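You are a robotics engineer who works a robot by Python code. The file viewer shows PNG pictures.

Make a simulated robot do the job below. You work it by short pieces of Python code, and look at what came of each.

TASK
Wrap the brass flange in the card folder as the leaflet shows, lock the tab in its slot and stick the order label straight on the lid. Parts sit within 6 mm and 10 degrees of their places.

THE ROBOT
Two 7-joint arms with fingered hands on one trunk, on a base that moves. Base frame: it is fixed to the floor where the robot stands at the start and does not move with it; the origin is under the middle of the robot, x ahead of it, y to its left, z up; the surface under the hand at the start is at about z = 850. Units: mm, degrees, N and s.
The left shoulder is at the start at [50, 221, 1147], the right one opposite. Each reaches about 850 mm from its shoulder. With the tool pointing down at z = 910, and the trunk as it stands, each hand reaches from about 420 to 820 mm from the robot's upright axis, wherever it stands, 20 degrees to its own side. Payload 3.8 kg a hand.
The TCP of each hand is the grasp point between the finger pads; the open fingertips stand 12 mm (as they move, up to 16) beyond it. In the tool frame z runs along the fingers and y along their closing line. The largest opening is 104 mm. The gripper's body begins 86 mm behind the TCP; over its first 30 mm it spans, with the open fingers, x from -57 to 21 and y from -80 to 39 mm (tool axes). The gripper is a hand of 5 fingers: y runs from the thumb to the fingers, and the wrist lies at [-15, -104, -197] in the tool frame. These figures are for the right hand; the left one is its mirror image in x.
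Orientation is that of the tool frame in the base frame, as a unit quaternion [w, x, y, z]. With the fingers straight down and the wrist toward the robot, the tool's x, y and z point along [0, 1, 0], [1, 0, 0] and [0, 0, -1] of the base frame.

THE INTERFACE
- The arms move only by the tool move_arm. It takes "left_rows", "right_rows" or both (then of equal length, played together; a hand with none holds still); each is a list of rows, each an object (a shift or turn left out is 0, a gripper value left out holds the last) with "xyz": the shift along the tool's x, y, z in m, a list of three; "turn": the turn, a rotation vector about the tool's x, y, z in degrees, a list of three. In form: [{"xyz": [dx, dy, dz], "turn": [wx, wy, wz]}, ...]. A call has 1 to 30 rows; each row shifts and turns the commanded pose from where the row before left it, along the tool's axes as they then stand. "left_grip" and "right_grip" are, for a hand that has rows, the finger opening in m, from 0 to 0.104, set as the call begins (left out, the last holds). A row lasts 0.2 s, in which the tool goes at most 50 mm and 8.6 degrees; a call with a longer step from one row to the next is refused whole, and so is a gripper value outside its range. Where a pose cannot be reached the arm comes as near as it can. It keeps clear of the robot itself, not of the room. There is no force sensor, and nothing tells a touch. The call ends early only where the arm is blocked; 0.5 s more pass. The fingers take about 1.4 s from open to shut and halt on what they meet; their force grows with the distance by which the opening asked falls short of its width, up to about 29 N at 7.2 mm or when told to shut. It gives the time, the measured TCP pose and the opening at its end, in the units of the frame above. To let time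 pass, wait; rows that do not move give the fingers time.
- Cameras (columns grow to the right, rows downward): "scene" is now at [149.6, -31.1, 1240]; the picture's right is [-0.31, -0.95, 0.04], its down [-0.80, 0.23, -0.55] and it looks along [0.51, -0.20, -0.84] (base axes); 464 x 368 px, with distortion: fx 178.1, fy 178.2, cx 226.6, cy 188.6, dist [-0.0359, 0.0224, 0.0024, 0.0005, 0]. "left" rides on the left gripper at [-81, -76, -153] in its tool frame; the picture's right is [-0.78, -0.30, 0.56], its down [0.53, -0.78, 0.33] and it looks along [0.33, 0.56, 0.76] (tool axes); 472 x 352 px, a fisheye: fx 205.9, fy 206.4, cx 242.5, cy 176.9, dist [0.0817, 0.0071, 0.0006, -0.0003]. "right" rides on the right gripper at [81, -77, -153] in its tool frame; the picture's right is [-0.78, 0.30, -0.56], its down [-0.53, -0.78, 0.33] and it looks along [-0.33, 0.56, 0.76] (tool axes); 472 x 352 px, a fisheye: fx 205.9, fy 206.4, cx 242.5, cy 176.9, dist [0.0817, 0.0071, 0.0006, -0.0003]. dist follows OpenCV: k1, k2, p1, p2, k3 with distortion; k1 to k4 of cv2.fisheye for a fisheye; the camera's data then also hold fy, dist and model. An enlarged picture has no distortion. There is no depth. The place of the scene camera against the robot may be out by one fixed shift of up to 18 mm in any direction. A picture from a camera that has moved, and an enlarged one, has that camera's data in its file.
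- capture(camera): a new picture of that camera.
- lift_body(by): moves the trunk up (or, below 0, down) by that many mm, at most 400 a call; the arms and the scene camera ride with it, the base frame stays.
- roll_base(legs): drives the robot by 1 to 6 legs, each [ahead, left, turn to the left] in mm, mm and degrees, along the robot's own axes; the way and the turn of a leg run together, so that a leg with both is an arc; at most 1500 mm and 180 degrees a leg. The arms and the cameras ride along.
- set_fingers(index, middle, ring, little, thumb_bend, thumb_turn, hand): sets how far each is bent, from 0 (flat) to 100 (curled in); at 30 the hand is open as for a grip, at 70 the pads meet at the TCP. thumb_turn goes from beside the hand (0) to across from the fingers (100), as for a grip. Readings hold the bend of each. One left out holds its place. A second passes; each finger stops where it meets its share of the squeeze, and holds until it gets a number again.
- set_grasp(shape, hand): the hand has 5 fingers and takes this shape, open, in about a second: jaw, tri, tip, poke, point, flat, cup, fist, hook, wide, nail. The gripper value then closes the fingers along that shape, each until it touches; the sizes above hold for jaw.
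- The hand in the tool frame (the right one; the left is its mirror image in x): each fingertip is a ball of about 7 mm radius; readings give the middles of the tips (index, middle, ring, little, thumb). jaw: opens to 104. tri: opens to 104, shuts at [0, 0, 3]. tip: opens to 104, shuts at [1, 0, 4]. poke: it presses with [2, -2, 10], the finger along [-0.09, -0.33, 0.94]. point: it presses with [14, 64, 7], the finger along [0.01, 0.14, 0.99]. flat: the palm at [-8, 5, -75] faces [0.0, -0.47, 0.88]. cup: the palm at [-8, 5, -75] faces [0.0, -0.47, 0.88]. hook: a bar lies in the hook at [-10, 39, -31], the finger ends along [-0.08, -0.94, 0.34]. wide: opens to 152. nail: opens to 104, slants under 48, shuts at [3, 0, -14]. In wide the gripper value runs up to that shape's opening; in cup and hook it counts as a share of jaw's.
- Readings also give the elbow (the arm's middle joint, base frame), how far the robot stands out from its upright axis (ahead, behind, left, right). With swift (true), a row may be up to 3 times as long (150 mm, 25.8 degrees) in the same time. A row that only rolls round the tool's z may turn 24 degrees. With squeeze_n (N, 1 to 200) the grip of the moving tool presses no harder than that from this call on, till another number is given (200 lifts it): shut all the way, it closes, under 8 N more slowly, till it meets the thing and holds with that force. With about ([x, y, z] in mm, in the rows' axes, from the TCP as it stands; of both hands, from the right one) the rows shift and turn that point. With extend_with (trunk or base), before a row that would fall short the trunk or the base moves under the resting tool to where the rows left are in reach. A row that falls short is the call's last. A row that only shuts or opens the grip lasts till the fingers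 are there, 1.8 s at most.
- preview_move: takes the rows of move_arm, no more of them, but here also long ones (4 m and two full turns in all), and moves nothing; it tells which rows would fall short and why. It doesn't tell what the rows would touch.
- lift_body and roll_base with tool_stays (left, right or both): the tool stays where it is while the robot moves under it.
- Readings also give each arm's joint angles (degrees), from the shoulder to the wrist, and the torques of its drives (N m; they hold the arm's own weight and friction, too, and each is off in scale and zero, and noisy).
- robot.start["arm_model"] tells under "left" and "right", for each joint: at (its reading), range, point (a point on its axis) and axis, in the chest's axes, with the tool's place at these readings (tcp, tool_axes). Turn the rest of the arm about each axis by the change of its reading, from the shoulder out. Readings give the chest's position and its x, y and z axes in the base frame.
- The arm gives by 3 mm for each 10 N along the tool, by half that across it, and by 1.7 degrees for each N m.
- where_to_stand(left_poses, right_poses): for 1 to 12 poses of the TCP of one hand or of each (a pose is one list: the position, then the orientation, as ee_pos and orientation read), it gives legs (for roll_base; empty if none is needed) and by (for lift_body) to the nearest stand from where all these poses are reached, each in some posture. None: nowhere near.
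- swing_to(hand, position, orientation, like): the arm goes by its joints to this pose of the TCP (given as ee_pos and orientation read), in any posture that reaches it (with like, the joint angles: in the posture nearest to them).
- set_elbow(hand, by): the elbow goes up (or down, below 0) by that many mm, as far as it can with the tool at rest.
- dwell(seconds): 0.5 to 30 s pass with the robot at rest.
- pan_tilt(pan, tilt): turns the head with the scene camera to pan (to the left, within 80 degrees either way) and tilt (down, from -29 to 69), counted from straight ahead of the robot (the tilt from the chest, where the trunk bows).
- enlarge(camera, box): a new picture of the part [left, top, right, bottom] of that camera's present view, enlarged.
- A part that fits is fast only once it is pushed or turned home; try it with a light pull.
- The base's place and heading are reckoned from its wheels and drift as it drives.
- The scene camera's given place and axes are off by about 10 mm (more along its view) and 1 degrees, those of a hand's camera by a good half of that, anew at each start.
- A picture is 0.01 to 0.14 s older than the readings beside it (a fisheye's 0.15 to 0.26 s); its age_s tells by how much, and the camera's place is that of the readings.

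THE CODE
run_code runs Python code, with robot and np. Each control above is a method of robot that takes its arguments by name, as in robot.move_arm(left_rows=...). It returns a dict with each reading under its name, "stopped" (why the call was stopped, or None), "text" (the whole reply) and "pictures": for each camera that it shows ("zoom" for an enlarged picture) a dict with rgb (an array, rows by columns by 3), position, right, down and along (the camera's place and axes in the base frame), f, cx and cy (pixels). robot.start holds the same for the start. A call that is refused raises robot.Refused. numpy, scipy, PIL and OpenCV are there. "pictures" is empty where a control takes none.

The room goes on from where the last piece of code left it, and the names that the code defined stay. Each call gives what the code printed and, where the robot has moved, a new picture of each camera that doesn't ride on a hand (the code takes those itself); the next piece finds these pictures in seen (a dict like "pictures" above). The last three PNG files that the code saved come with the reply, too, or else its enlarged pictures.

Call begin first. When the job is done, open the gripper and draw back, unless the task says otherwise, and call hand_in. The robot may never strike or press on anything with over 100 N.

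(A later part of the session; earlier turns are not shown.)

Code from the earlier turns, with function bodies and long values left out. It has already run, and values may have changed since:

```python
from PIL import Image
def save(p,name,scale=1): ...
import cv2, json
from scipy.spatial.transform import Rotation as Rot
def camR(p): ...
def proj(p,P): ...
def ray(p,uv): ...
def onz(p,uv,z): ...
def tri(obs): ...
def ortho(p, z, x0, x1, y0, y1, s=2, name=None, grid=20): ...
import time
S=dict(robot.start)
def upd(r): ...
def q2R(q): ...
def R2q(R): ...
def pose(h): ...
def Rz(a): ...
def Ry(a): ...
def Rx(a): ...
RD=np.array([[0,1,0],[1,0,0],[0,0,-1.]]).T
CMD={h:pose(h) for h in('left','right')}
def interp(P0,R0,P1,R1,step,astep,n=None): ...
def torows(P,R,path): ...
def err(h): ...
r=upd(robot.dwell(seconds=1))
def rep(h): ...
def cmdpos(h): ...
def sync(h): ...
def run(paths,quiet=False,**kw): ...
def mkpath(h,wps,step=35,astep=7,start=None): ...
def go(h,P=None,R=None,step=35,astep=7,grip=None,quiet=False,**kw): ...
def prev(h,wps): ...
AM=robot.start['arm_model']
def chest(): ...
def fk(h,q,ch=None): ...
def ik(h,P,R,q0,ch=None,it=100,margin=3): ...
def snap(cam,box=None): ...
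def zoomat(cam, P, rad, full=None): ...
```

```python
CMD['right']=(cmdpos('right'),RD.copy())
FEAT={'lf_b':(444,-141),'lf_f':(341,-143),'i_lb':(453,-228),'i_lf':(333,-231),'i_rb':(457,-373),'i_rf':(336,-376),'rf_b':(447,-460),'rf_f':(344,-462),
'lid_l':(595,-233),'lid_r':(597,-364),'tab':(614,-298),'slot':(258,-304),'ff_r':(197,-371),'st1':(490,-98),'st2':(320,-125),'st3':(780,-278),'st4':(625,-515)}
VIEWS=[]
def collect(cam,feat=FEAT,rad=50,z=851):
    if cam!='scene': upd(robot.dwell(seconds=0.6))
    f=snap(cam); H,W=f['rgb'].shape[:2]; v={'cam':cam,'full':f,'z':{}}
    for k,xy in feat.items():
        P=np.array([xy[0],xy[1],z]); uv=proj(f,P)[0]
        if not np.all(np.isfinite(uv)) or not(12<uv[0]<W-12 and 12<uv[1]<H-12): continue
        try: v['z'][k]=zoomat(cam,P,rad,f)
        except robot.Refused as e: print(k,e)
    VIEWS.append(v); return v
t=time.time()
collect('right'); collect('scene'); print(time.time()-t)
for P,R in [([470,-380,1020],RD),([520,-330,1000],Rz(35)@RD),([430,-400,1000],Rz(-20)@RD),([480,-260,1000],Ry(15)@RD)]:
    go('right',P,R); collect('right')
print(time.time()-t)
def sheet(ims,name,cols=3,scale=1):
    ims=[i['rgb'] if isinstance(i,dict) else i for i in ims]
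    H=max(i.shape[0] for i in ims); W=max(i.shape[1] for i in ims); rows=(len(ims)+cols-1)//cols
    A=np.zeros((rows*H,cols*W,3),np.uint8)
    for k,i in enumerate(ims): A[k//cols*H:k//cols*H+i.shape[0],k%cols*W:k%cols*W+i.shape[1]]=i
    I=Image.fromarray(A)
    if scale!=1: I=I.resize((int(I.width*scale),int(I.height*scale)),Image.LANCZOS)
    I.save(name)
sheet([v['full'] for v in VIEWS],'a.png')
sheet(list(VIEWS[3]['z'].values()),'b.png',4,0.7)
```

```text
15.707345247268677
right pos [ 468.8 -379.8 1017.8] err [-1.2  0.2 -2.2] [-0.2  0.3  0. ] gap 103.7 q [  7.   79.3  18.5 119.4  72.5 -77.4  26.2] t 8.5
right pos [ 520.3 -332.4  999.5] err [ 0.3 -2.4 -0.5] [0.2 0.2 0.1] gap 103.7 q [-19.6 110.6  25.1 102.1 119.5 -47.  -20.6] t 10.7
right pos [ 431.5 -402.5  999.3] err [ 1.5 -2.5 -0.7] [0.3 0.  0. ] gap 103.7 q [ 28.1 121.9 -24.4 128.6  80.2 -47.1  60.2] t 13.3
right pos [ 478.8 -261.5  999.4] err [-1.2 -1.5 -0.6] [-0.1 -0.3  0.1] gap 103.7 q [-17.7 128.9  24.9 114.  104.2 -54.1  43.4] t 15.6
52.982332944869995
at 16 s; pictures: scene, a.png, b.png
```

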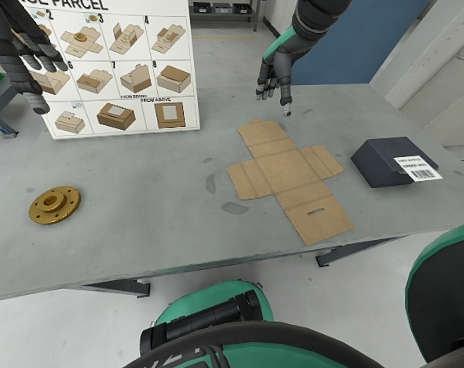

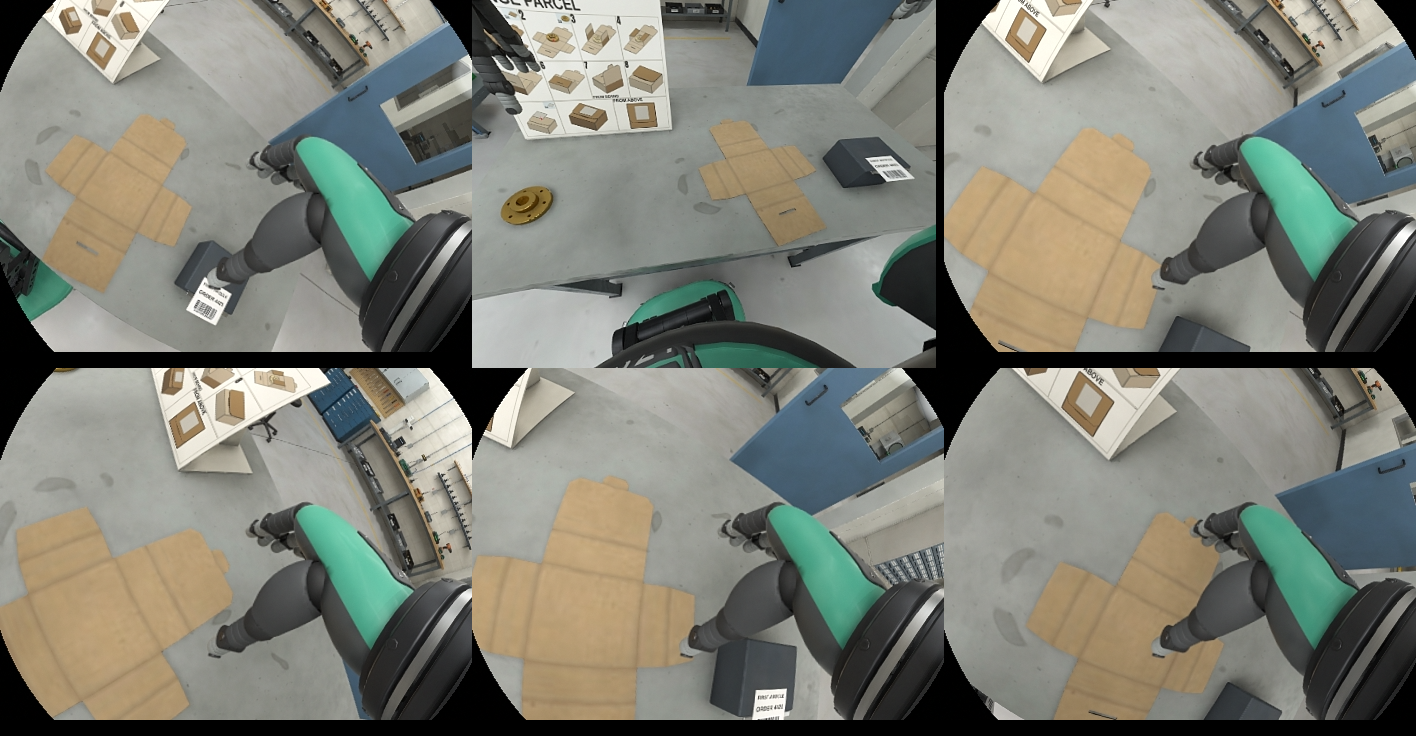

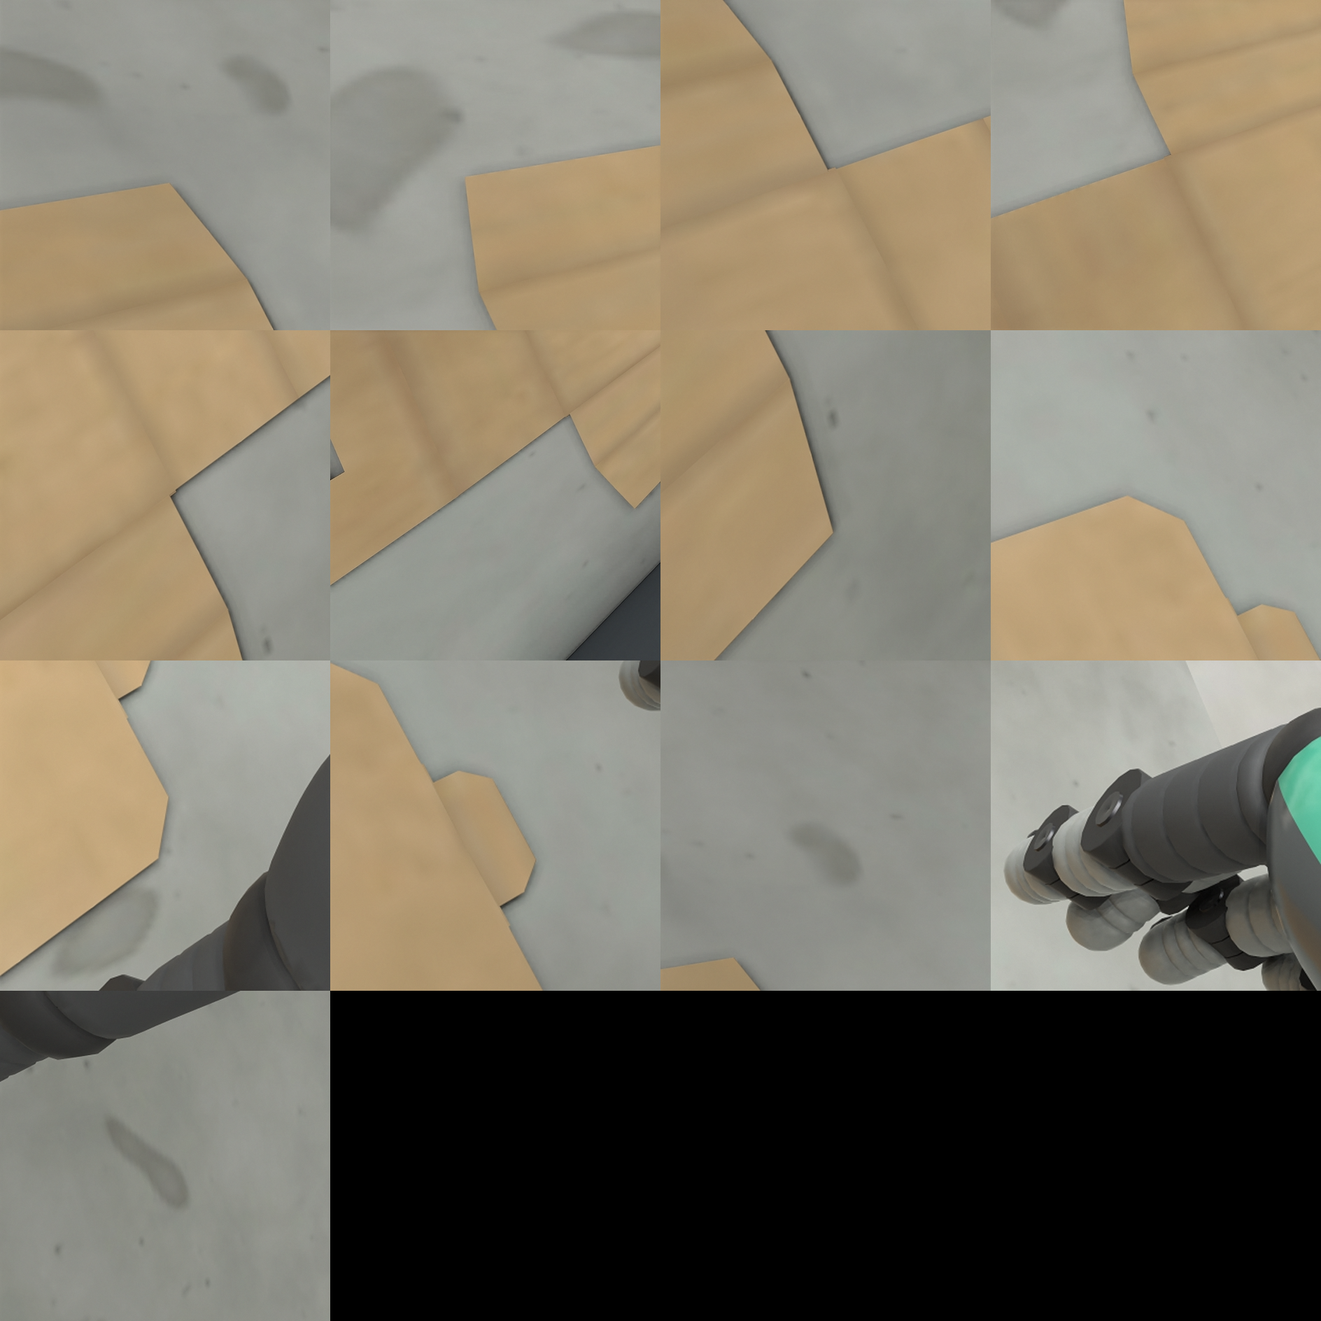

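```python
go('right',[450,-450,1080],Ry(-20)@Rx(15)@RD); collect('right')
go('right',[420,-600,1150],RD)
LP=[([470,-120,1040],Rz(-20)@RD),([480,-230,1010],Rz(-50)@RD),([450,-220,1000],Rz(-10)@Ry(15)@RD),([500,-180,1060],Rz(-40)@Rx(-20)@RD),([480,-290,1020],Rz(-25)@Rx(10)@RD)]
for P,R in LP:
    print(prev('left',[(P,R)]).split('\n')[0])
```

```text
right pos [ 447.6 -453.7 1079.8] err [-2.4 -3.7 -0.2] [ 0.3 -0.1  0. ] gap 103.7 q [ 68.1 118.1 -58.1 114.4 127.1 -32.8 -10. ] t 18.1
right pos [ 417.9 -601.5 1150. ] err [-2.1 -1.5  0. ] [0.2 0.2 0.2] gap 103.7 q [ 44.  105.7 -16.7  79.2 109.5 -76.4 -15.5] t 20.3
every row is in reach
every row is in reach
every row is in reach
every row is in reach
left hand would fall short: row 1 (row 1: joint 2 at its end (1 is at the shoulder); short by 21.0 mm and 1.0 degrees; no clear posture reaches the last pose from here; it does with the base -71.0 mm ahead and -71.0 to the left; it does with the tool turned by [-6.0, -13.0, -3.0] degrees about the base axes; with extend_with the robot looks for a place from which the rows are in reach)
at 20 s; pictures: scene, 149_zoom.png, 150_zoom.png, 151_zoom.png
```

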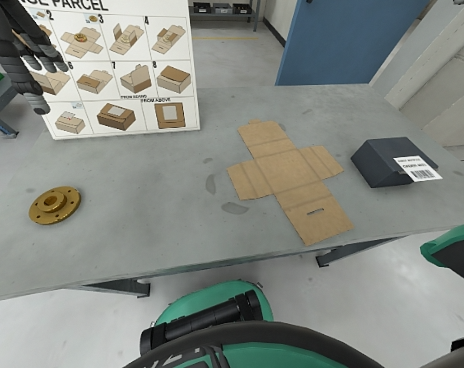

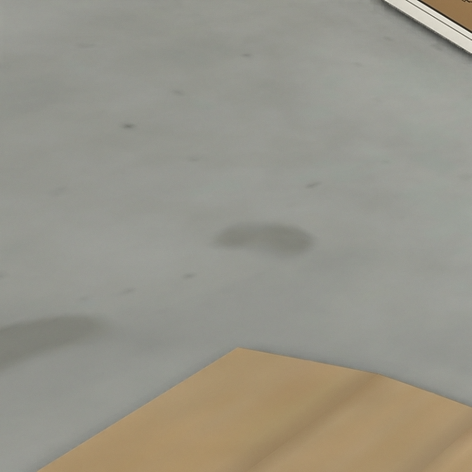

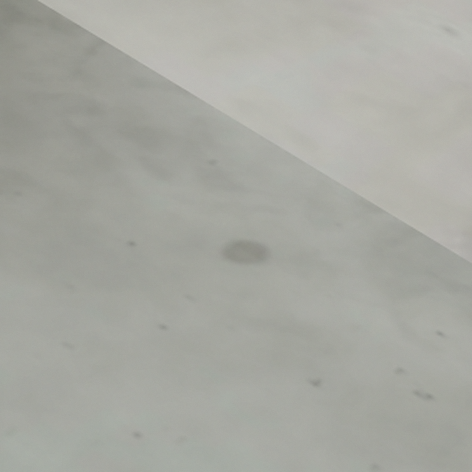

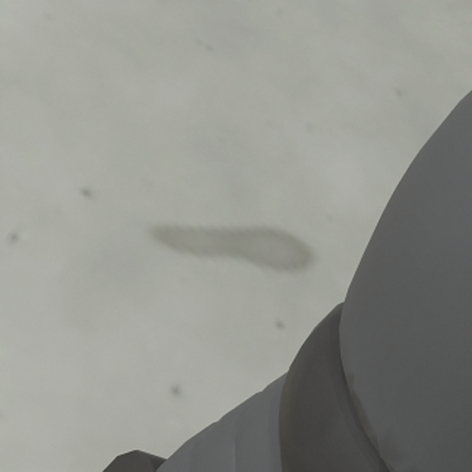

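```python
for P,R in LP[:4]:
    if not go('left',P,R): break
    collect('left')
go('left',[460,-60,1080],Rz(-45)@Ry(-15)@RD); collect('left')
sheet([v['full'] for v in VIEWS[6:]],'a.png')
```

```text
left pos [ 469.7 -121.8 1039.2] err [-0.3 -1.8 -0.8] [-0.1  0.1  0. ] gap 103.7 q [ 104.4   11.8  -81.4   99.4 -116.3   84.5 -112.2] t 22.2
left pos [ 482.4 -230.3 1010.3] err [ 2.4 -0.3  0.3] [ 0.   0.3 -0. ] gap 103.7 q [ 100.8   -3.7  -82.4   75.8 -108.1   66.  -147.4] t 24.3
left pos [ 449.2 -220.9 1001. ] err [-0.8 -0.9  1. ] [-0.1 -0.1 -0.1] gap 103.7 q [ 107.6  -13.9  -87.9   66.6 -102.2   86.  -109.1] t 26.8
left pos [ 500.3 -180.1 1059.9] err [ 0.3 -0.1 -0.1] [-0.1 -0.2 -0. ] gap 103.7 q [ 101.    10.2  -78.9   81.1  -94.3   60.7 -141. ] t 29.1
left pos [ 462.8  -60.6 1081.3] err [ 2.8 -0.6  1.3] [-0.2  0.  -0.1] gap 103.7 q [ 104.8   37.6  -80.2  119.1 -112.7   58.9 -135. ] t 31.0
at 32 s; pictures: scene, a.png
```

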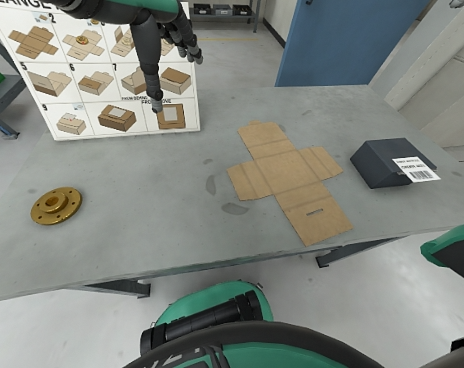

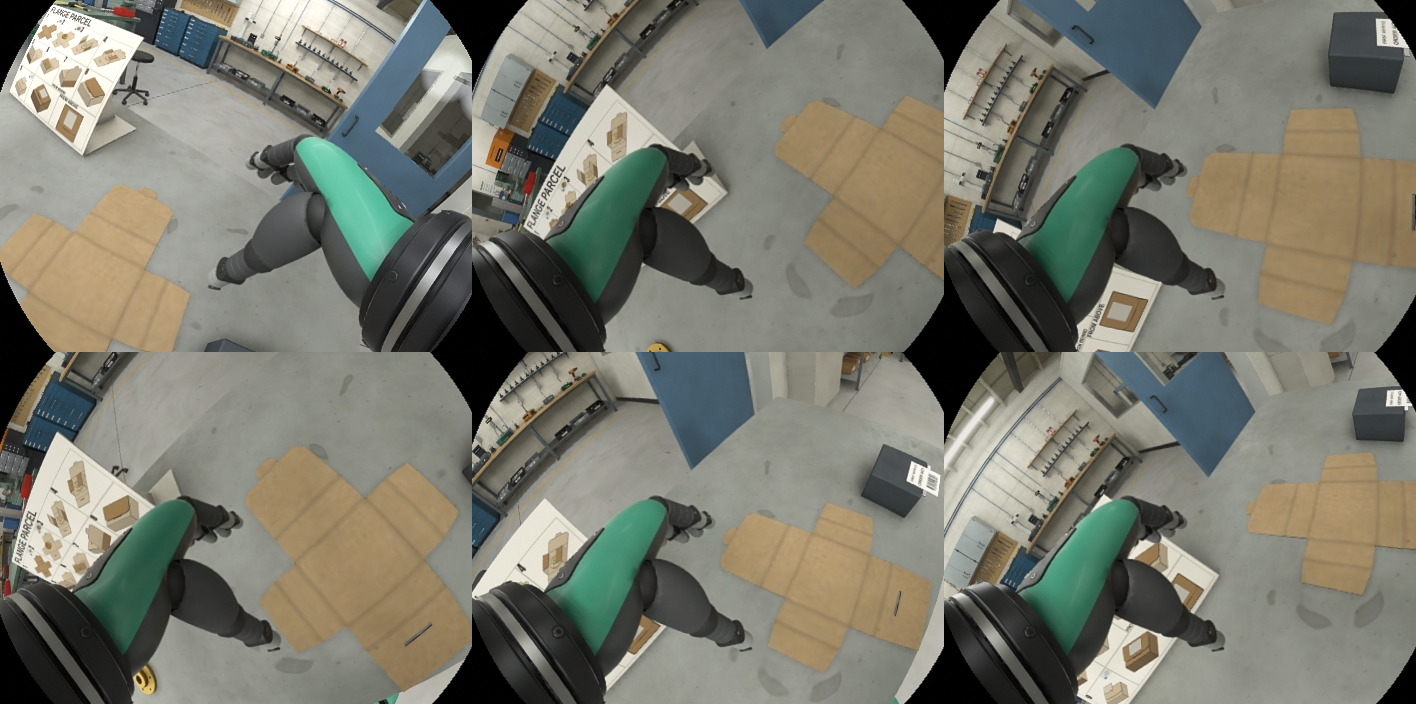

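```python
from scipy.optimize import least_squares
CAL={'left':np.zeros(6),'right':np.zeros(6),'scene':np.zeros(6)}
def cor(p,c=None):
    c=CAL[p['cam']] if c is None else c
    q=dict(p); M=camR(p)
    if p['cam']=='scene': 
        dR=Rot.from_rotvec(c[3:],degrees=True).as_matrix(); dt=c[:3]
    else:
        T=p['tool'][1]; dR=T@Rot.from_rotvec(c[3:],degrees=True).as_matrix()@T.T; dt=T@c[:3]
    M=M@dR.T; q['right'],q['down'],q['along']=M; q['position']=p['position']+dt
    return q
def chan(im,k):
    im=im.astype(np.float32)
    if k.startswith('st'):
        g=im.mean(2); return cv2.GaussianBlur(g,(0,0),1.5)-cv2.GaussianBlur(g,(0,0),40)
    return cv2.GaussianBlur(np.clip((im[...,0]-im[...,2])/(im.mean(2)+20)*100,5,35),(0,0),1.5)
def match(PT,refs):
    OBS=[]; s=4
    for k,X in PT.items():
        ref=VIEWS[refs[k]]['z'][k]; h=18 if k not in('slot','tab','st2','st4') else 28
        T=chan(ortho(cor(ref),X[2],X[0]-h,X[0]+h,X[1]-h,X[1]+h,s,grid=0),k)
        for i,v in enumerate(VIEWS):
            if k not in v['z']: continue
            p=cor(v['z'][k]); H=h+24
            I=chan(ortho(p,X[2],X[0]-H,X[0]+H,X[1]-H,X[1]+H,s,grid=0),k)
            m=cv2.matchTemplate(I,T,cv2.TM_CCOEFF_NORMED); _,mx,_,(a,b)=cv2.minMaxLoc(m)
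            if mx<(0.85 if k.startswith('st') else 0.96) or not(0<a<m.shape[1]-1 and 0<b<m.shape[0]-1): continue
            da=(m[b,a-1]-m[b,a+1])/(2*(m[b,a-1]-2*m[b,a]+m[b,a+1])); db=(m[b-1,a]-m[b+1,a])/(2*(m[b-1,a]-2*m[b,a]+m[b+1,a]))
            Y=X+np.array([-(b+db-24*s)/s,-(a+da-24*s)/s,0])
            OBS.append((k,i,proj(p,Y)[0],mx))
    return OBS
PT={k:np.array([x,y,851.]) for k,(x,y) in FEAT.items()}
refs={k:(4 if k in VIEWS[4]['z'] and k not in('rf_f','st3','st4') else 0) for k in PT}; refs['st4']=6; refs['st3']=6;refs['rf_f']=0
def BA(OBS,PT):
    ks=list(PT); cams=['left','right','scene']
    x0=np.r_[np.concatenate([CAL[c] for c in cams]),np.concatenate([PT[k] for k in ks]),np.zeros(6*len(VIEWS))]
    def res(x):
        r=[]; o=18+3*len(ks)
        for k,i,uv,_ in OBS:
            v=VIEWS[i]; j=cams.index(v['cam']); p=cor(v['z'][k],x[6*j:6*j+6]+x[o+6*i:o+6*i+6]); X=x[18+3*ks.index(k):][:3]
            r+=list((proj(p,X)[0]-uv)/p['f']*np.linalg.norm(X-p['position'])/0.3)
        pri=x[:18]/np.array([5,5,5,.6,.6,.6]*2+[15,15,15,1,1,1])
        return np.r_[r,pri,x[o:]/np.array([.4,.4,.4,.08,.08,.08]*len(VIEWS))]
    sol=least_squares(res,x0,loss='soft_l1',max_nfev=12); x=sol.x
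    for j,c in enumerate(cams): CAL[c]=x[6*j:6*j+6]
    for n,k in enumerate(ks): PT[k]=x[18+3*n:][:3]
    r=sol.fun[:2*len(OBS)]*0.3; print('rms',np.sqrt((r**2).mean()),'max',np.abs(r).max(),len(OBS))
    return x
OBS=match(PT,refs); x=BA(OBS,PT)
for c in CAL: print(c,np.round(CAL[c],2).tolist())
for k in PT: print(k,PT[k],sum(o[0]==k for o in OBS))
```

```text
rms 2.1006638517831226 max 9.331786649171253 153
left [0.14, 0.25, -0.04, -1.3, 0.58, -0.06]
right [-0.03, 0.11, 0.15, -0.23, -0.12, -0.08]
scene [-0.0, 0.01, -0.06, 0.4, 0.41, 0.06]
lf_b [ 443.9 -140.9  851. ] 11
lf_f [ 340.9 -143.   851. ] 9
i_lb [ 453. -228.  851.] 12
i_lf [ 332.9 -231.   851. ] 12
i_rb [ 457. -373.  851.] 11
i_rf [ 336. -376.  851.] 11
rf_b [ 447. -460.  851.] 11
rf_f [ 344. -462.  851.] 8
lid_l [ 595. -233.  851.] 12
lid_r [ 597. -364.  851.] 11
tab [ 614. -298.  851.] 11
slot [ 258. -304.  851.] 4
ff_r [ 197. -371.  851.] 3
st1 [489.9 -97.9 851. ] 9
st2 [ 320. -125.  851.] 2
st3 [ 780. -278.  851.] 8
st4 [ 625. -515.  851.] 8
at 32 s; pictures: none, as the robot has not moved
```

```python
def GN(res,x0,it=6,eps=1e-3,rob=2.0):
    x=np.array(x0,float)
    for n in range(it):
        r=res(x); J=np.stack([(res(x+eps*e)-r)/eps for e in np.eye(len(x))],1)
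        w=np.ones_like(r) if n==0 or not rob else 1/np.sqrt(np.maximum(1,np.abs(r)/rob))
        x=x-np.linalg.lstsq(J*w[:,None],r*w,rcond=None)[0]
    r=res(x); C=np.linalg.pinv((J*w[:,None]).T@(J*w[:,None]))
    return x,r,np.sqrt(np.diag(C))
def BA(OBS,PT):
    ks=list(PT); cams=['left','right','scene']
    x0=np.r_[np.concatenate([CAL[c] for c in cams]),np.concatenate([PT[k] for k in ks]),np.zeros(6*len(VIEWS))]
    D=np.array([ray(VIEWS[i]['z'][k],uv)[0] for k,i,uv,_ in OBS]); C0=np.array([VIEWS[i]['z'][k]['position'] for k,i,uv,_ in OBS])
    vi=np.array([o[1] for o in OBS]); ki=np.array([ks.index(o[0]) for o in OBS]); ci=np.array([cams.index(VIEWS[i]['cam']) for i in vi])
    T=np.array([VIEWS[i]['full']['tool'][1] if VIEWS[i]['cam']!='scene' else np.eye(3) for i in vi]); o=18+3*len(ks)
    def res(x):
        c=x[:18].reshape(3,6)[ci]+x[o:].reshape(-1,6)[vi]; X=x[18:o].reshape(-1,3)[ki]
        d=Rot.from_rotvec(np.einsum('nij,nj->ni',T,c[:,3:]),degrees=True).apply(D); C=C0+np.einsum('nij,nj->ni',T,c[:,:3])
        return np.r_[np.cross(X-C,d).ravel()/0.3,x[:18]/np.array([5,5,5,.6,.6,.6]*2+[15,15,15,1,1,1]),x[o:]/np.array([.3,.3,.3,.08,.08,.08]*len(VIEWS))]
    x,r,sd=GN(res,x0)
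    for j,c in enumerate(cams): CAL[c]=x[6*j:6*j+6]
    for n,k in enumerate(ks): PT[k]=x[18+3*n:][:3]
    r=r[:3*len(OBS)]*0.3; print('rms',np.sqrt((r**2).mean()),'max',np.abs(r).max(),len(OBS)); print('sd',np.round(sd[:24],2).tolist())
    return x
x=BA(OBS,PT); OBS=match(PT,refs); x=BA(OBS,PT)
for c in CAL: print(c,np.round(CAL[c],2).tolist())
for k in PT: print(k,PT[k],sum(o[0]==k for o in OBS))
print(np.round(x[18+3*len(PT):].reshape(-1,6),2).tolist())
```

```text
rms 0.10342237350473432 max 0.43914826738949847 153
sd [0.62, 0.64, 0.87, 0.1, 0.09, 0.1, 0.61, 0.62, 0.88, 0.1, 0.08, 0.1, 1.01, 1.05, 1.14, 0.13, 0.14, 0.13, 0.57, 0.52, 0.78, 0.57, 0.57, 0.76]
rms 0.09932849745592064 max 0.46070851032692417 153
sd [0.62, 0.64, 0.87, 0.1, 0.09, 0.1, 0.61, 0.62, 0.88, 0.1, 0.08, 0.1, 0.95, 1.08, 1.17, 0.14, 0.13, 0.13, 0.57, 0.52, 0.78, 0.57, 0.57, 0.77]
left [1.38, 8.37, -2.37, -0.34, -0.22, -0.39]
right [-4.35, 0.6, 0.94, 0.07, 0.02, -0.49]
scene [2.27, -5.49, -17.03, -0.17, 0.18, 0.24]
lf_b [ 439.3 -143.6  853. ] 11
lf_f [ 336.7 -146.6  852.8] 9
i_lb [ 451.4 -232.   852.6] 12
i_lf [ 331.5 -235.9  852.5] 12
i_rb [ 456.1 -376.4  853.1] 11
i_rf [ 335.8 -380.2  852.9] 11
rf_b [ 446.7 -462.6  853.4] 11
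rf_f [ 343.1 -463.4  853.3] 8
lid_l [ 592.1 -236.1  852.8] 12
lid_r [ 594.8 -366.3  853.5] 11
tab [ 611.5 -300.6  853.2] 11
slot [ 256.2 -307.   852.9] 4
ff_r [ 196.2 -374.2  853.6] 3
st1 [ 485.3 -100.   851.2] 9
st2 [ 316.5 -127.6  850.7] 2
st3 [ 778.  -280.1  850.8] 9
st4 [ 625.3 -518.1  850.4] 7
[[0.14, -0.25, -0.07, 0.06, 0.06, -0.02], [0.0, -0.0, -0.01, -0.0, 0.0, 0.0], [-0.25, 0.78, 0.22, -0.06, -0.09, 0.05], [0.17, 0.25, 0.56, -0.04, 0.09, -0.0], [-0.05, -0.02, -0.34, -0.04, -0.0, 0.03], [0.07, -0.37, -0.25, 0.05, -0.04, -0.06], [-0.09, -0.22, -0.12, 0.02, -0.02, -0.01], [0.09, 0.06, 0.45, 0.03, 0.06, 0.04], [0.06, -0.4, -0.59, 0.04, 0.0, 0.02], [-0.23, 0.08, -0.22, -0.05, -0.15, -0.03], [0.09, 0.07, 0.47, 0.07, 0.03, -0.03], [-0.02, 0.23, -0.12, -0.09, 0.06, -0.0]]
at 32 s; pictures: none, as the robot has not moved
```

```python
def zs(cam,P,rad): return cor(zoomat(cam,P,rad))
p=zs('left',[400,-304,853],190)
ortho(p,852.5,180,640,-480,-130,2.2,'a.png')
p=zs('scene',[440,270,860],70); save(p,'b.png',2); pf_s=p
upd(robot.set_grasp(shape='nail',hand='right')); print(S['right_fingertips'],S['right_bend'],S['right_finger_gap'])
p=snap('right',[180,110,330,310]); save(p,'c.png',2)
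```

```text
[[0.3, 58.3, 3.4], [-9.6, -3.1, -45.9], [-24.6, -7.2, -53.1], [-35.6, -9.6, -56.6], [0.3, -58.7, 1.9]] [30.0, 92.0, 94.0, 93.0, 30.0, 97.0] 103.7
at 33 s; pictures: scene, a.png, b.png, c.png
```

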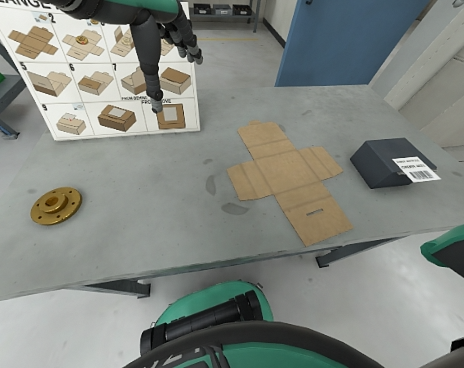

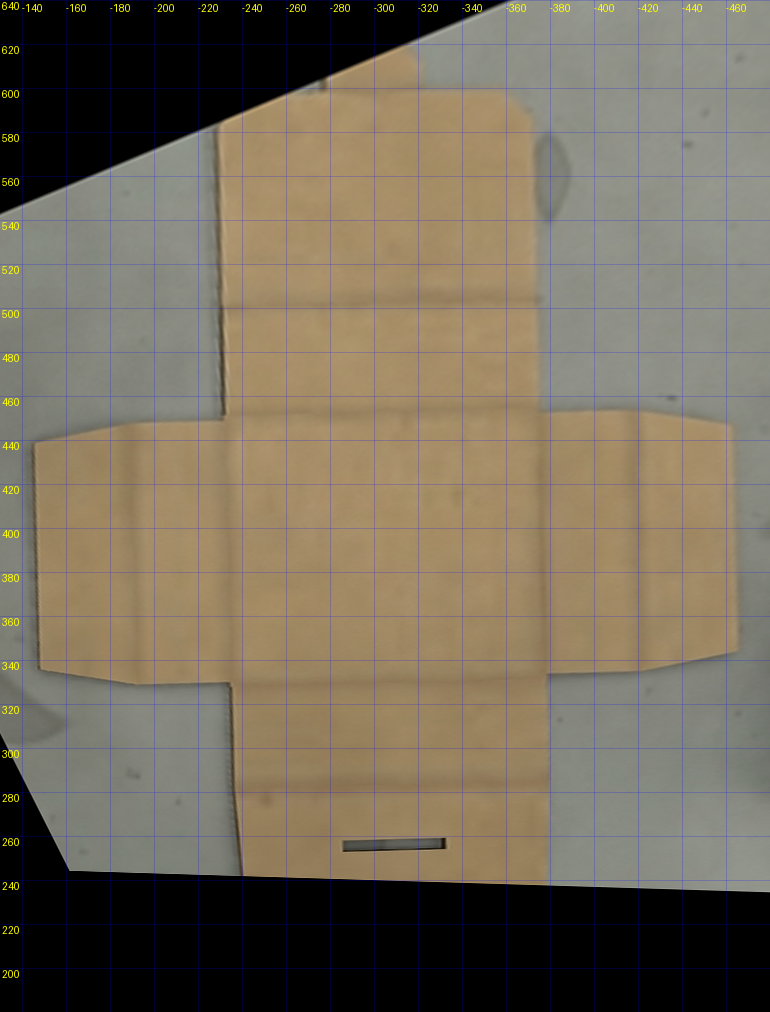

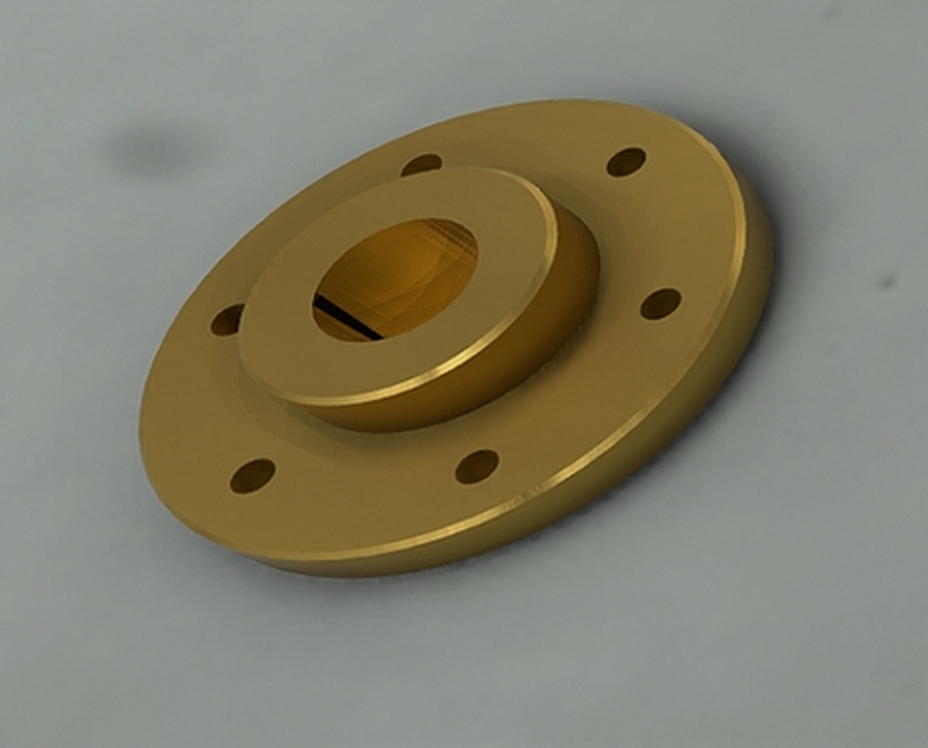

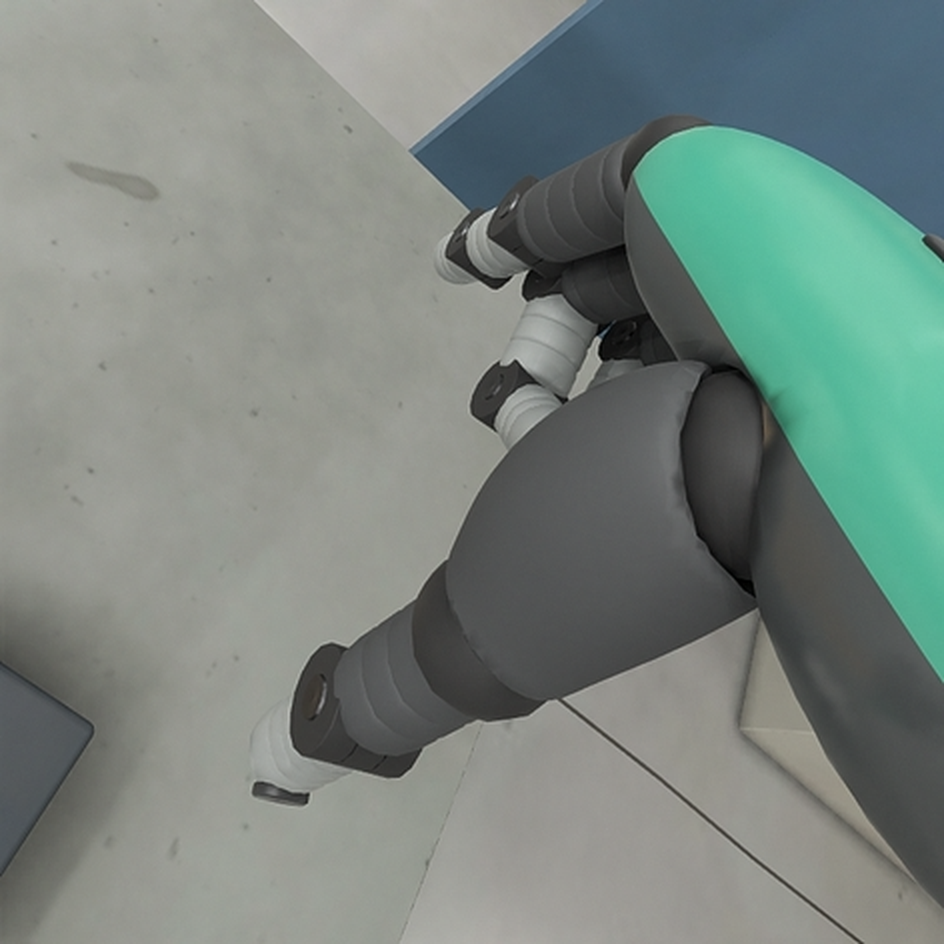

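```python
go('left',[450,330,1020],RD)
upd(robot.set_grasp(shape='tri',hand='left')); print(S['left_fingertips'],S['left_bend'])
pf_l=zs('left',[445,265,862],65); save(pf_l,'a.png',2)
pf_s=zs('scene',[445,265,862],65)
sheet([ortho(p,z,385,505,205,325,4,grid=0) for z in (860,874) for p in (pf_l,pf_s)],'b.png',2)
```

```text
left pos [ 449.9  328.1 1020.5] err [-0.1 -1.9  0.5] [-0.3  0.2 -0.2] gap 103.7 q [  96.6   91.7  -75.8  127.5 -104.    70.3 -141.4] t 35.5
[[-8.1, 57.4, 3.2], [9.6, 58.2, 4.0], [24.9, -6.6, -52.6], [36.0, -9.2, -55.5], [0.1, -58.5, 1.8]] [31.0, 30.0, 93.0, 92.0, 30.0, 97.0]
at 36 s; pictures: scene, a.png, b.png
```

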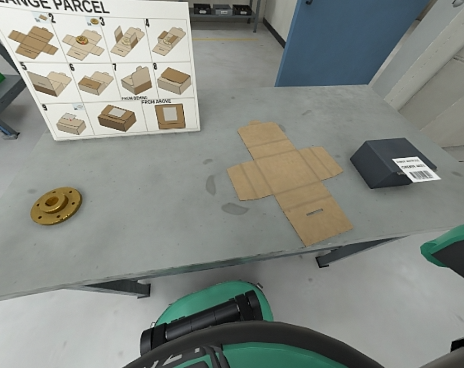

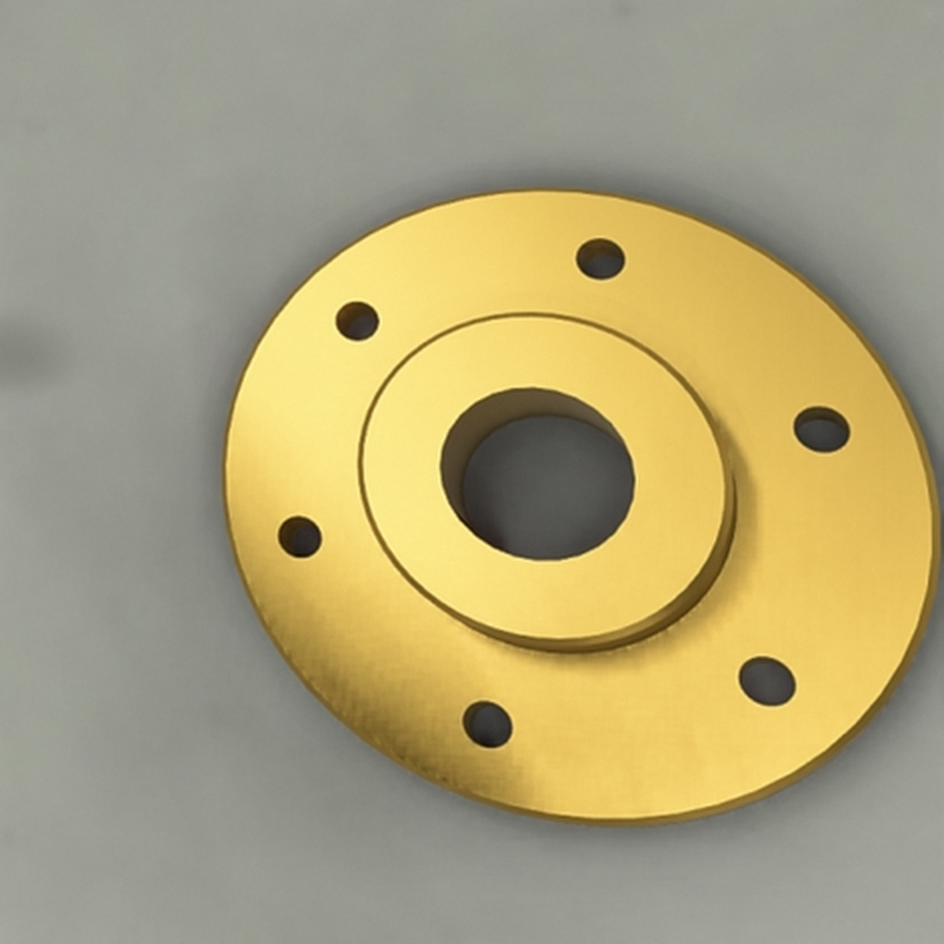

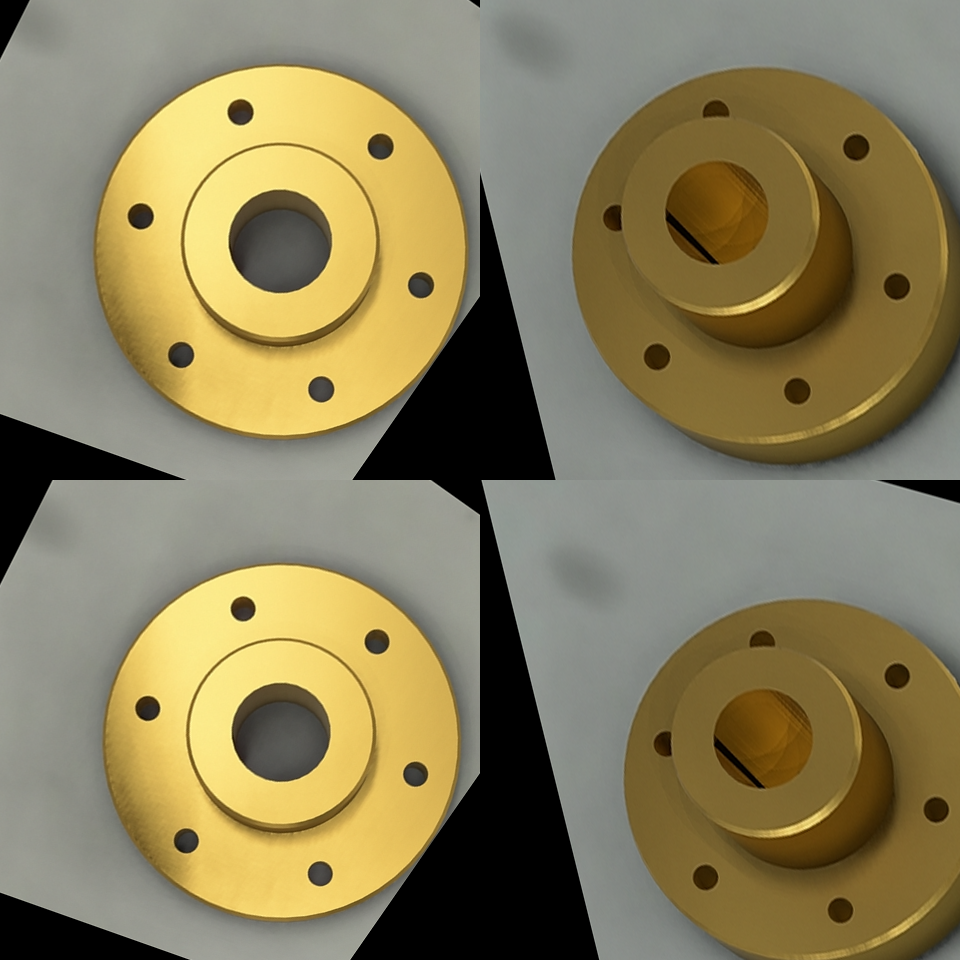

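```python
def grip(h,g,n=1,**kw):
    r=upd(robot.move_arm(**{h+'_rows':[{'xyz':[0,0,0]}]*n,h+'_grip':g/1000},**kw)); return r
for g in (80,64,47,35):
    grip('left',g); print(g,S['left_finger_gap'],S['left_fingertips'],S['left_bend'])
grip('left',66)
for g in (80,60,48,40,30,20,10,0):
    grip('right',g); print(g,S['right_finger_gap'],S['right_fingertips'][0],S['right_fingertips'][4],S['right_bend'])
print(robot.where_to_stand(left_poses=[[393.8,-306,1000]+R2q(RD)])['text'])
```

```text
80 78.6 [[-8.3, 47.1, 4.2], [8.6, 47.6, 3.3], [25.1, -6.8, -55.2], [35.8, -9.0, -61.5], [0.0, -48.2, 3.1]] [39.0, 40.0, 95.0, 96.0, 40.0, 98.0]
64 62.5 [[-8.9, 39.8, 4.4], [9.3, 38.8, 3.5], [25.1, -6.8, -55.2], [36.2, -8.4, -62.5], [0.2, -39.3, 2.4]] [46.0, 46.0, 95.0, 96.0, 46.0, 99.0]
47 46.2 [[-9.1, 29.7, 4.1], [8.8, 29.5, 4.5], [24.8, -7.1, -55.7], [36.2, -8.4, -62.5], [0.0, -30.7, 3.0]] [52.0, 52.0, 95.0, 96.0, 51.0, 100.0]
35 31.9 [[-7.8, 24.8, 4.1], [9.1, 23.8, 4.3], [24.6, -6.7, -55.0], [36.8, -7.5, -60.7], [0.3, -24.8, 3.3]] [56.0, 57.0, 95.0, 96.0, 58.0, 100.0]
80 76.2 [0.1, 45.9, 3.7] [0.4, -47.3, 2.3] [40.0, 93.0, 95.0, 96.0, 40.0, 99.0]
60 60.4 [-0.4, 37.5, -5.0] [0.3, -37.1, -5.9] [50.0, 93.0, 95.0, 96.0, 38.0, 100.0]
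48 47.8 [0.4, 31.5, -14.1] [1.3, -31.7, -13.3] [60.0, 93.0, 95.0, 96.0, 38.0, 100.0]
40 40.2 [0.9, 26.3, -14.6] [0.8, -27.2, -14.6] [65.0, 93.0, 95.0, 96.0, 43.0, 100.0]
30 29.3 [2.0, 21.8, -14.0] [1.7, -21.9, -14.7] [71.0, 93.0, 95.0, 96.0, 50.0, 100.0]
20 18.4 [2.6, 14.5, -13.9] [3.0, -16.8, -16.5] [73.0, 93.0, 95.0, 96.0, 50.0, 100.0]
10 8.5 [3.1, 10.4, -13.8] [2.2, -12.2, -14.4] [74.0, 93.0, 95.0, 96.0, 50.0, 100.0]
0 0.0 [3.8, 3.8, -13.6] [2.0, -8.0, -16.7] [76.0, 94.0, 97.0, 98.0, 50.0, 100.0]
legs: [[-75.0, -150.0, 0.0]]
by: 0.0
at 51 s; pictures: scene
```

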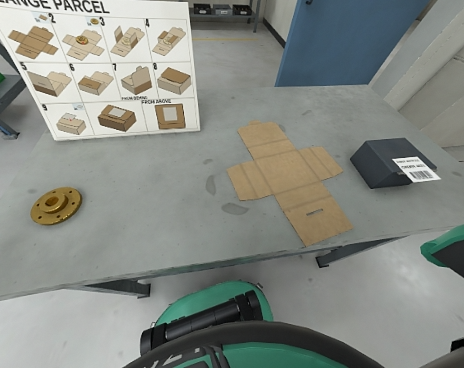

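```python
def goc(h,P,R=None,tol=0.7,n=3,**kw):
    P=np.array(P,float); ok=go(h,P,R,quiet=True,**kw)
    for i in range(n):
        e=P-pose(h)[0]
        if not ok or np.abs(e).max()<tol or np.linalg.norm(e)>8: break
        ok=go(h,CMD[h][0]+0.8*e,quiet=True)
    print(h,'at',pose(h)[0],'off',pose(h)[0]-P,'cmd',CMD[h][0],'rot',err(h)[1]); return ok
def tips(h):
    P,R=pose(h); return np.array(S[h+'_fingertips'])@R.T+P
goc('left',[443,255,910],RD)
goc('left',[443,255,872.8],RD,step=10)
print(tips('left'))
save(zs('scene',[445,260,870],70),'a.png',2); save(zs('left',[445,260,870],70),'b.png',2)
```

```text
left at [442.7 254.6 910. ] off [-0.3 -0.4  0. ] cmd [441.5 255.4 908.9] rot [-0.3  0.3  0. ]
left at [441.8 255.5 872. ] off [-1.2  0.5 -0.8] cmd [442.8 256.2 872.6] rot [-0.3  0.3  0. ]
[[481.7 246.  868.1]
 [481.4 263.9 867.9]
 [435.4 280.4 926.9]
 [434.6 292.6 932.5]
 [401.4 255.2 869.3]]
at 56 s; pictures: scene, a.png, b.png
```

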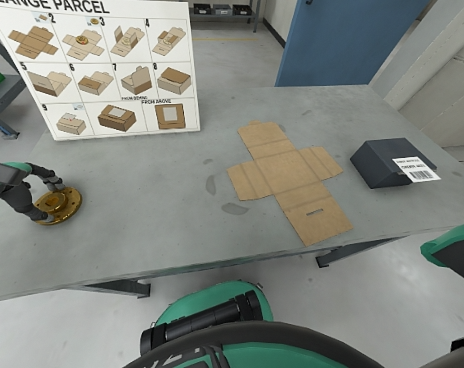

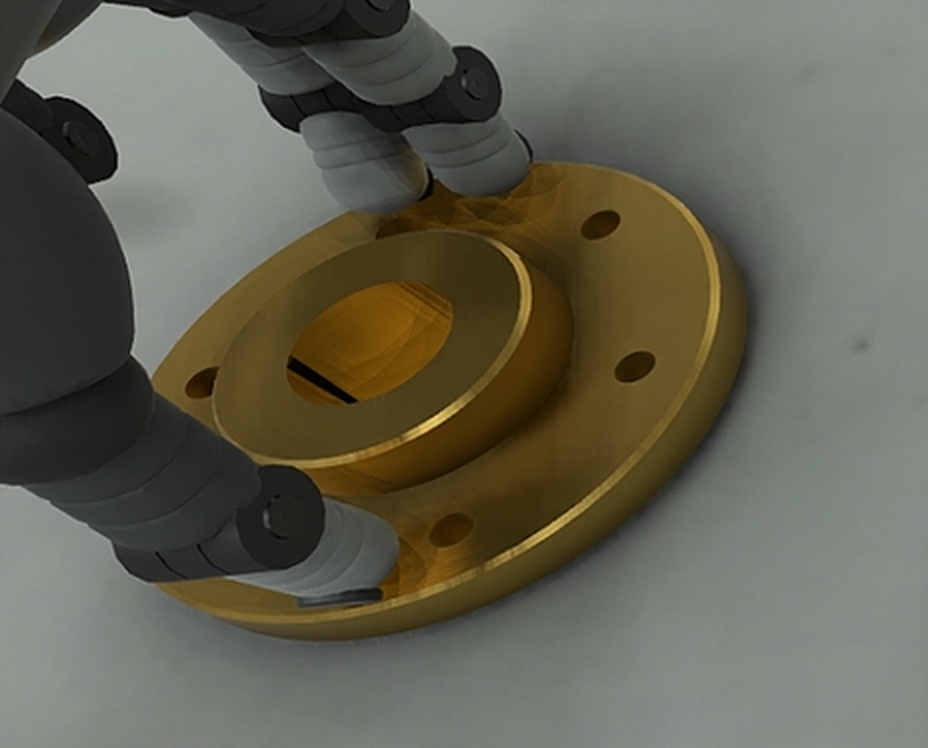

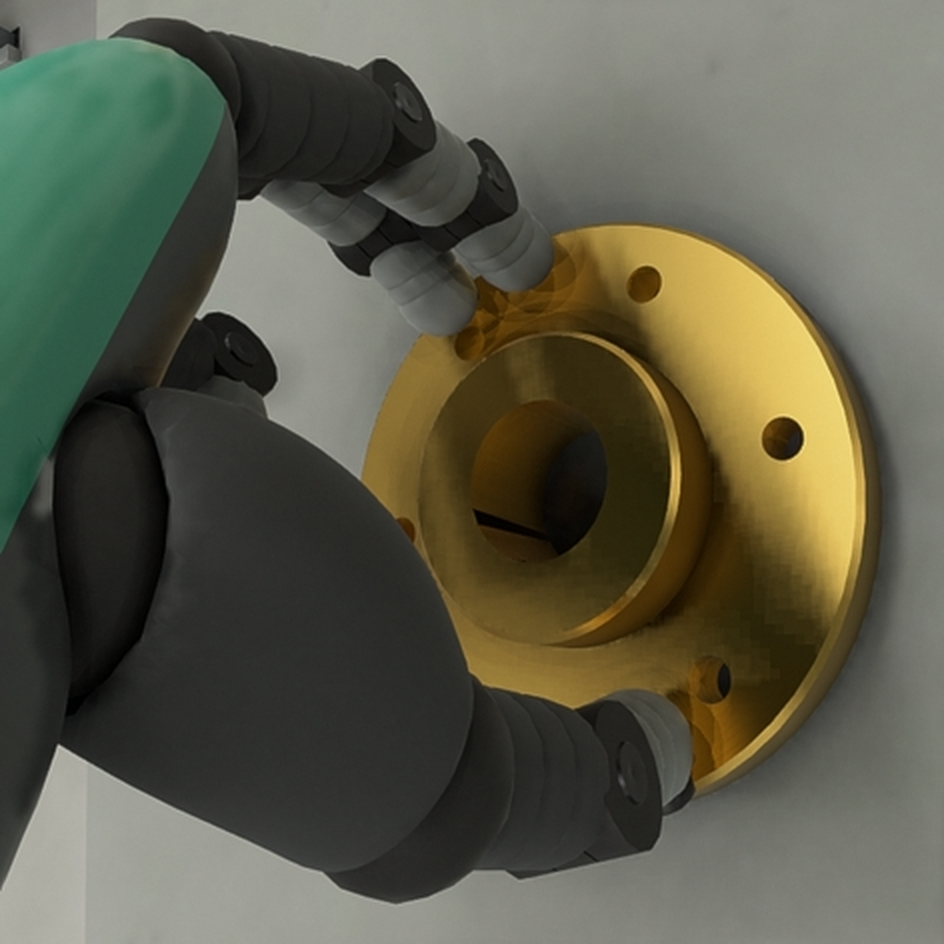

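```python
print(S['left_joint torques'])
grip('left',0); print(S['left_finger_gap'],S['left_fingertips']); rep('left')
go('left',CMD['left'][0]+[0,0,15],step=4)
upd(robot.dwell(seconds=1)); print(S['left_finger_gap'],S['left_fingertips'],S['left_joint torques'])
save(zs('scene',[445,260,880],70),'a.png',2); save(zs('left',[445,260,880],70),'b.png',2)
```

```text
[12.76, 0.08, 6.12, 1.14, -0.62, -0.29, -0.07]
34.9 [[-9.1, 25.1, 4.0], [9.2, 24.1, 3.5], [25.6, -6.8, -60.3], [36.1, -7.8, -66.6], [0.6, -29.4, 2.5]]
left pos [442.  255.6 871.9] err [-0.8 -0.6 -0.7] [-0.3  0.3 -0.2] gap 34.9 q [  79.4   82.2  -86.7  132.9 -134.8   59.9 -117. ] t 57.6
left pos [441.4 253.9 886.3] err [-1.4 -2.3 -1.3] [-0.3  0.3  0. ] gap 32.9 q [  80.6   83.   -85.2  133.8 -132.2   61.4 -118.2] t 58.8
32.9 [[-9.9, 24.7, 3.4], [9.5, 23.4, 3.5], [25.0, -5.2, -64.8], [37.0, -6.5, -71.1], [-1.2, -29.3, 2.4]] [16.12, 0.68, 8.52, 1.4, -1.37, -0.73, 0.05]
at 60 s; pictures: scene, a.png, b.png
```

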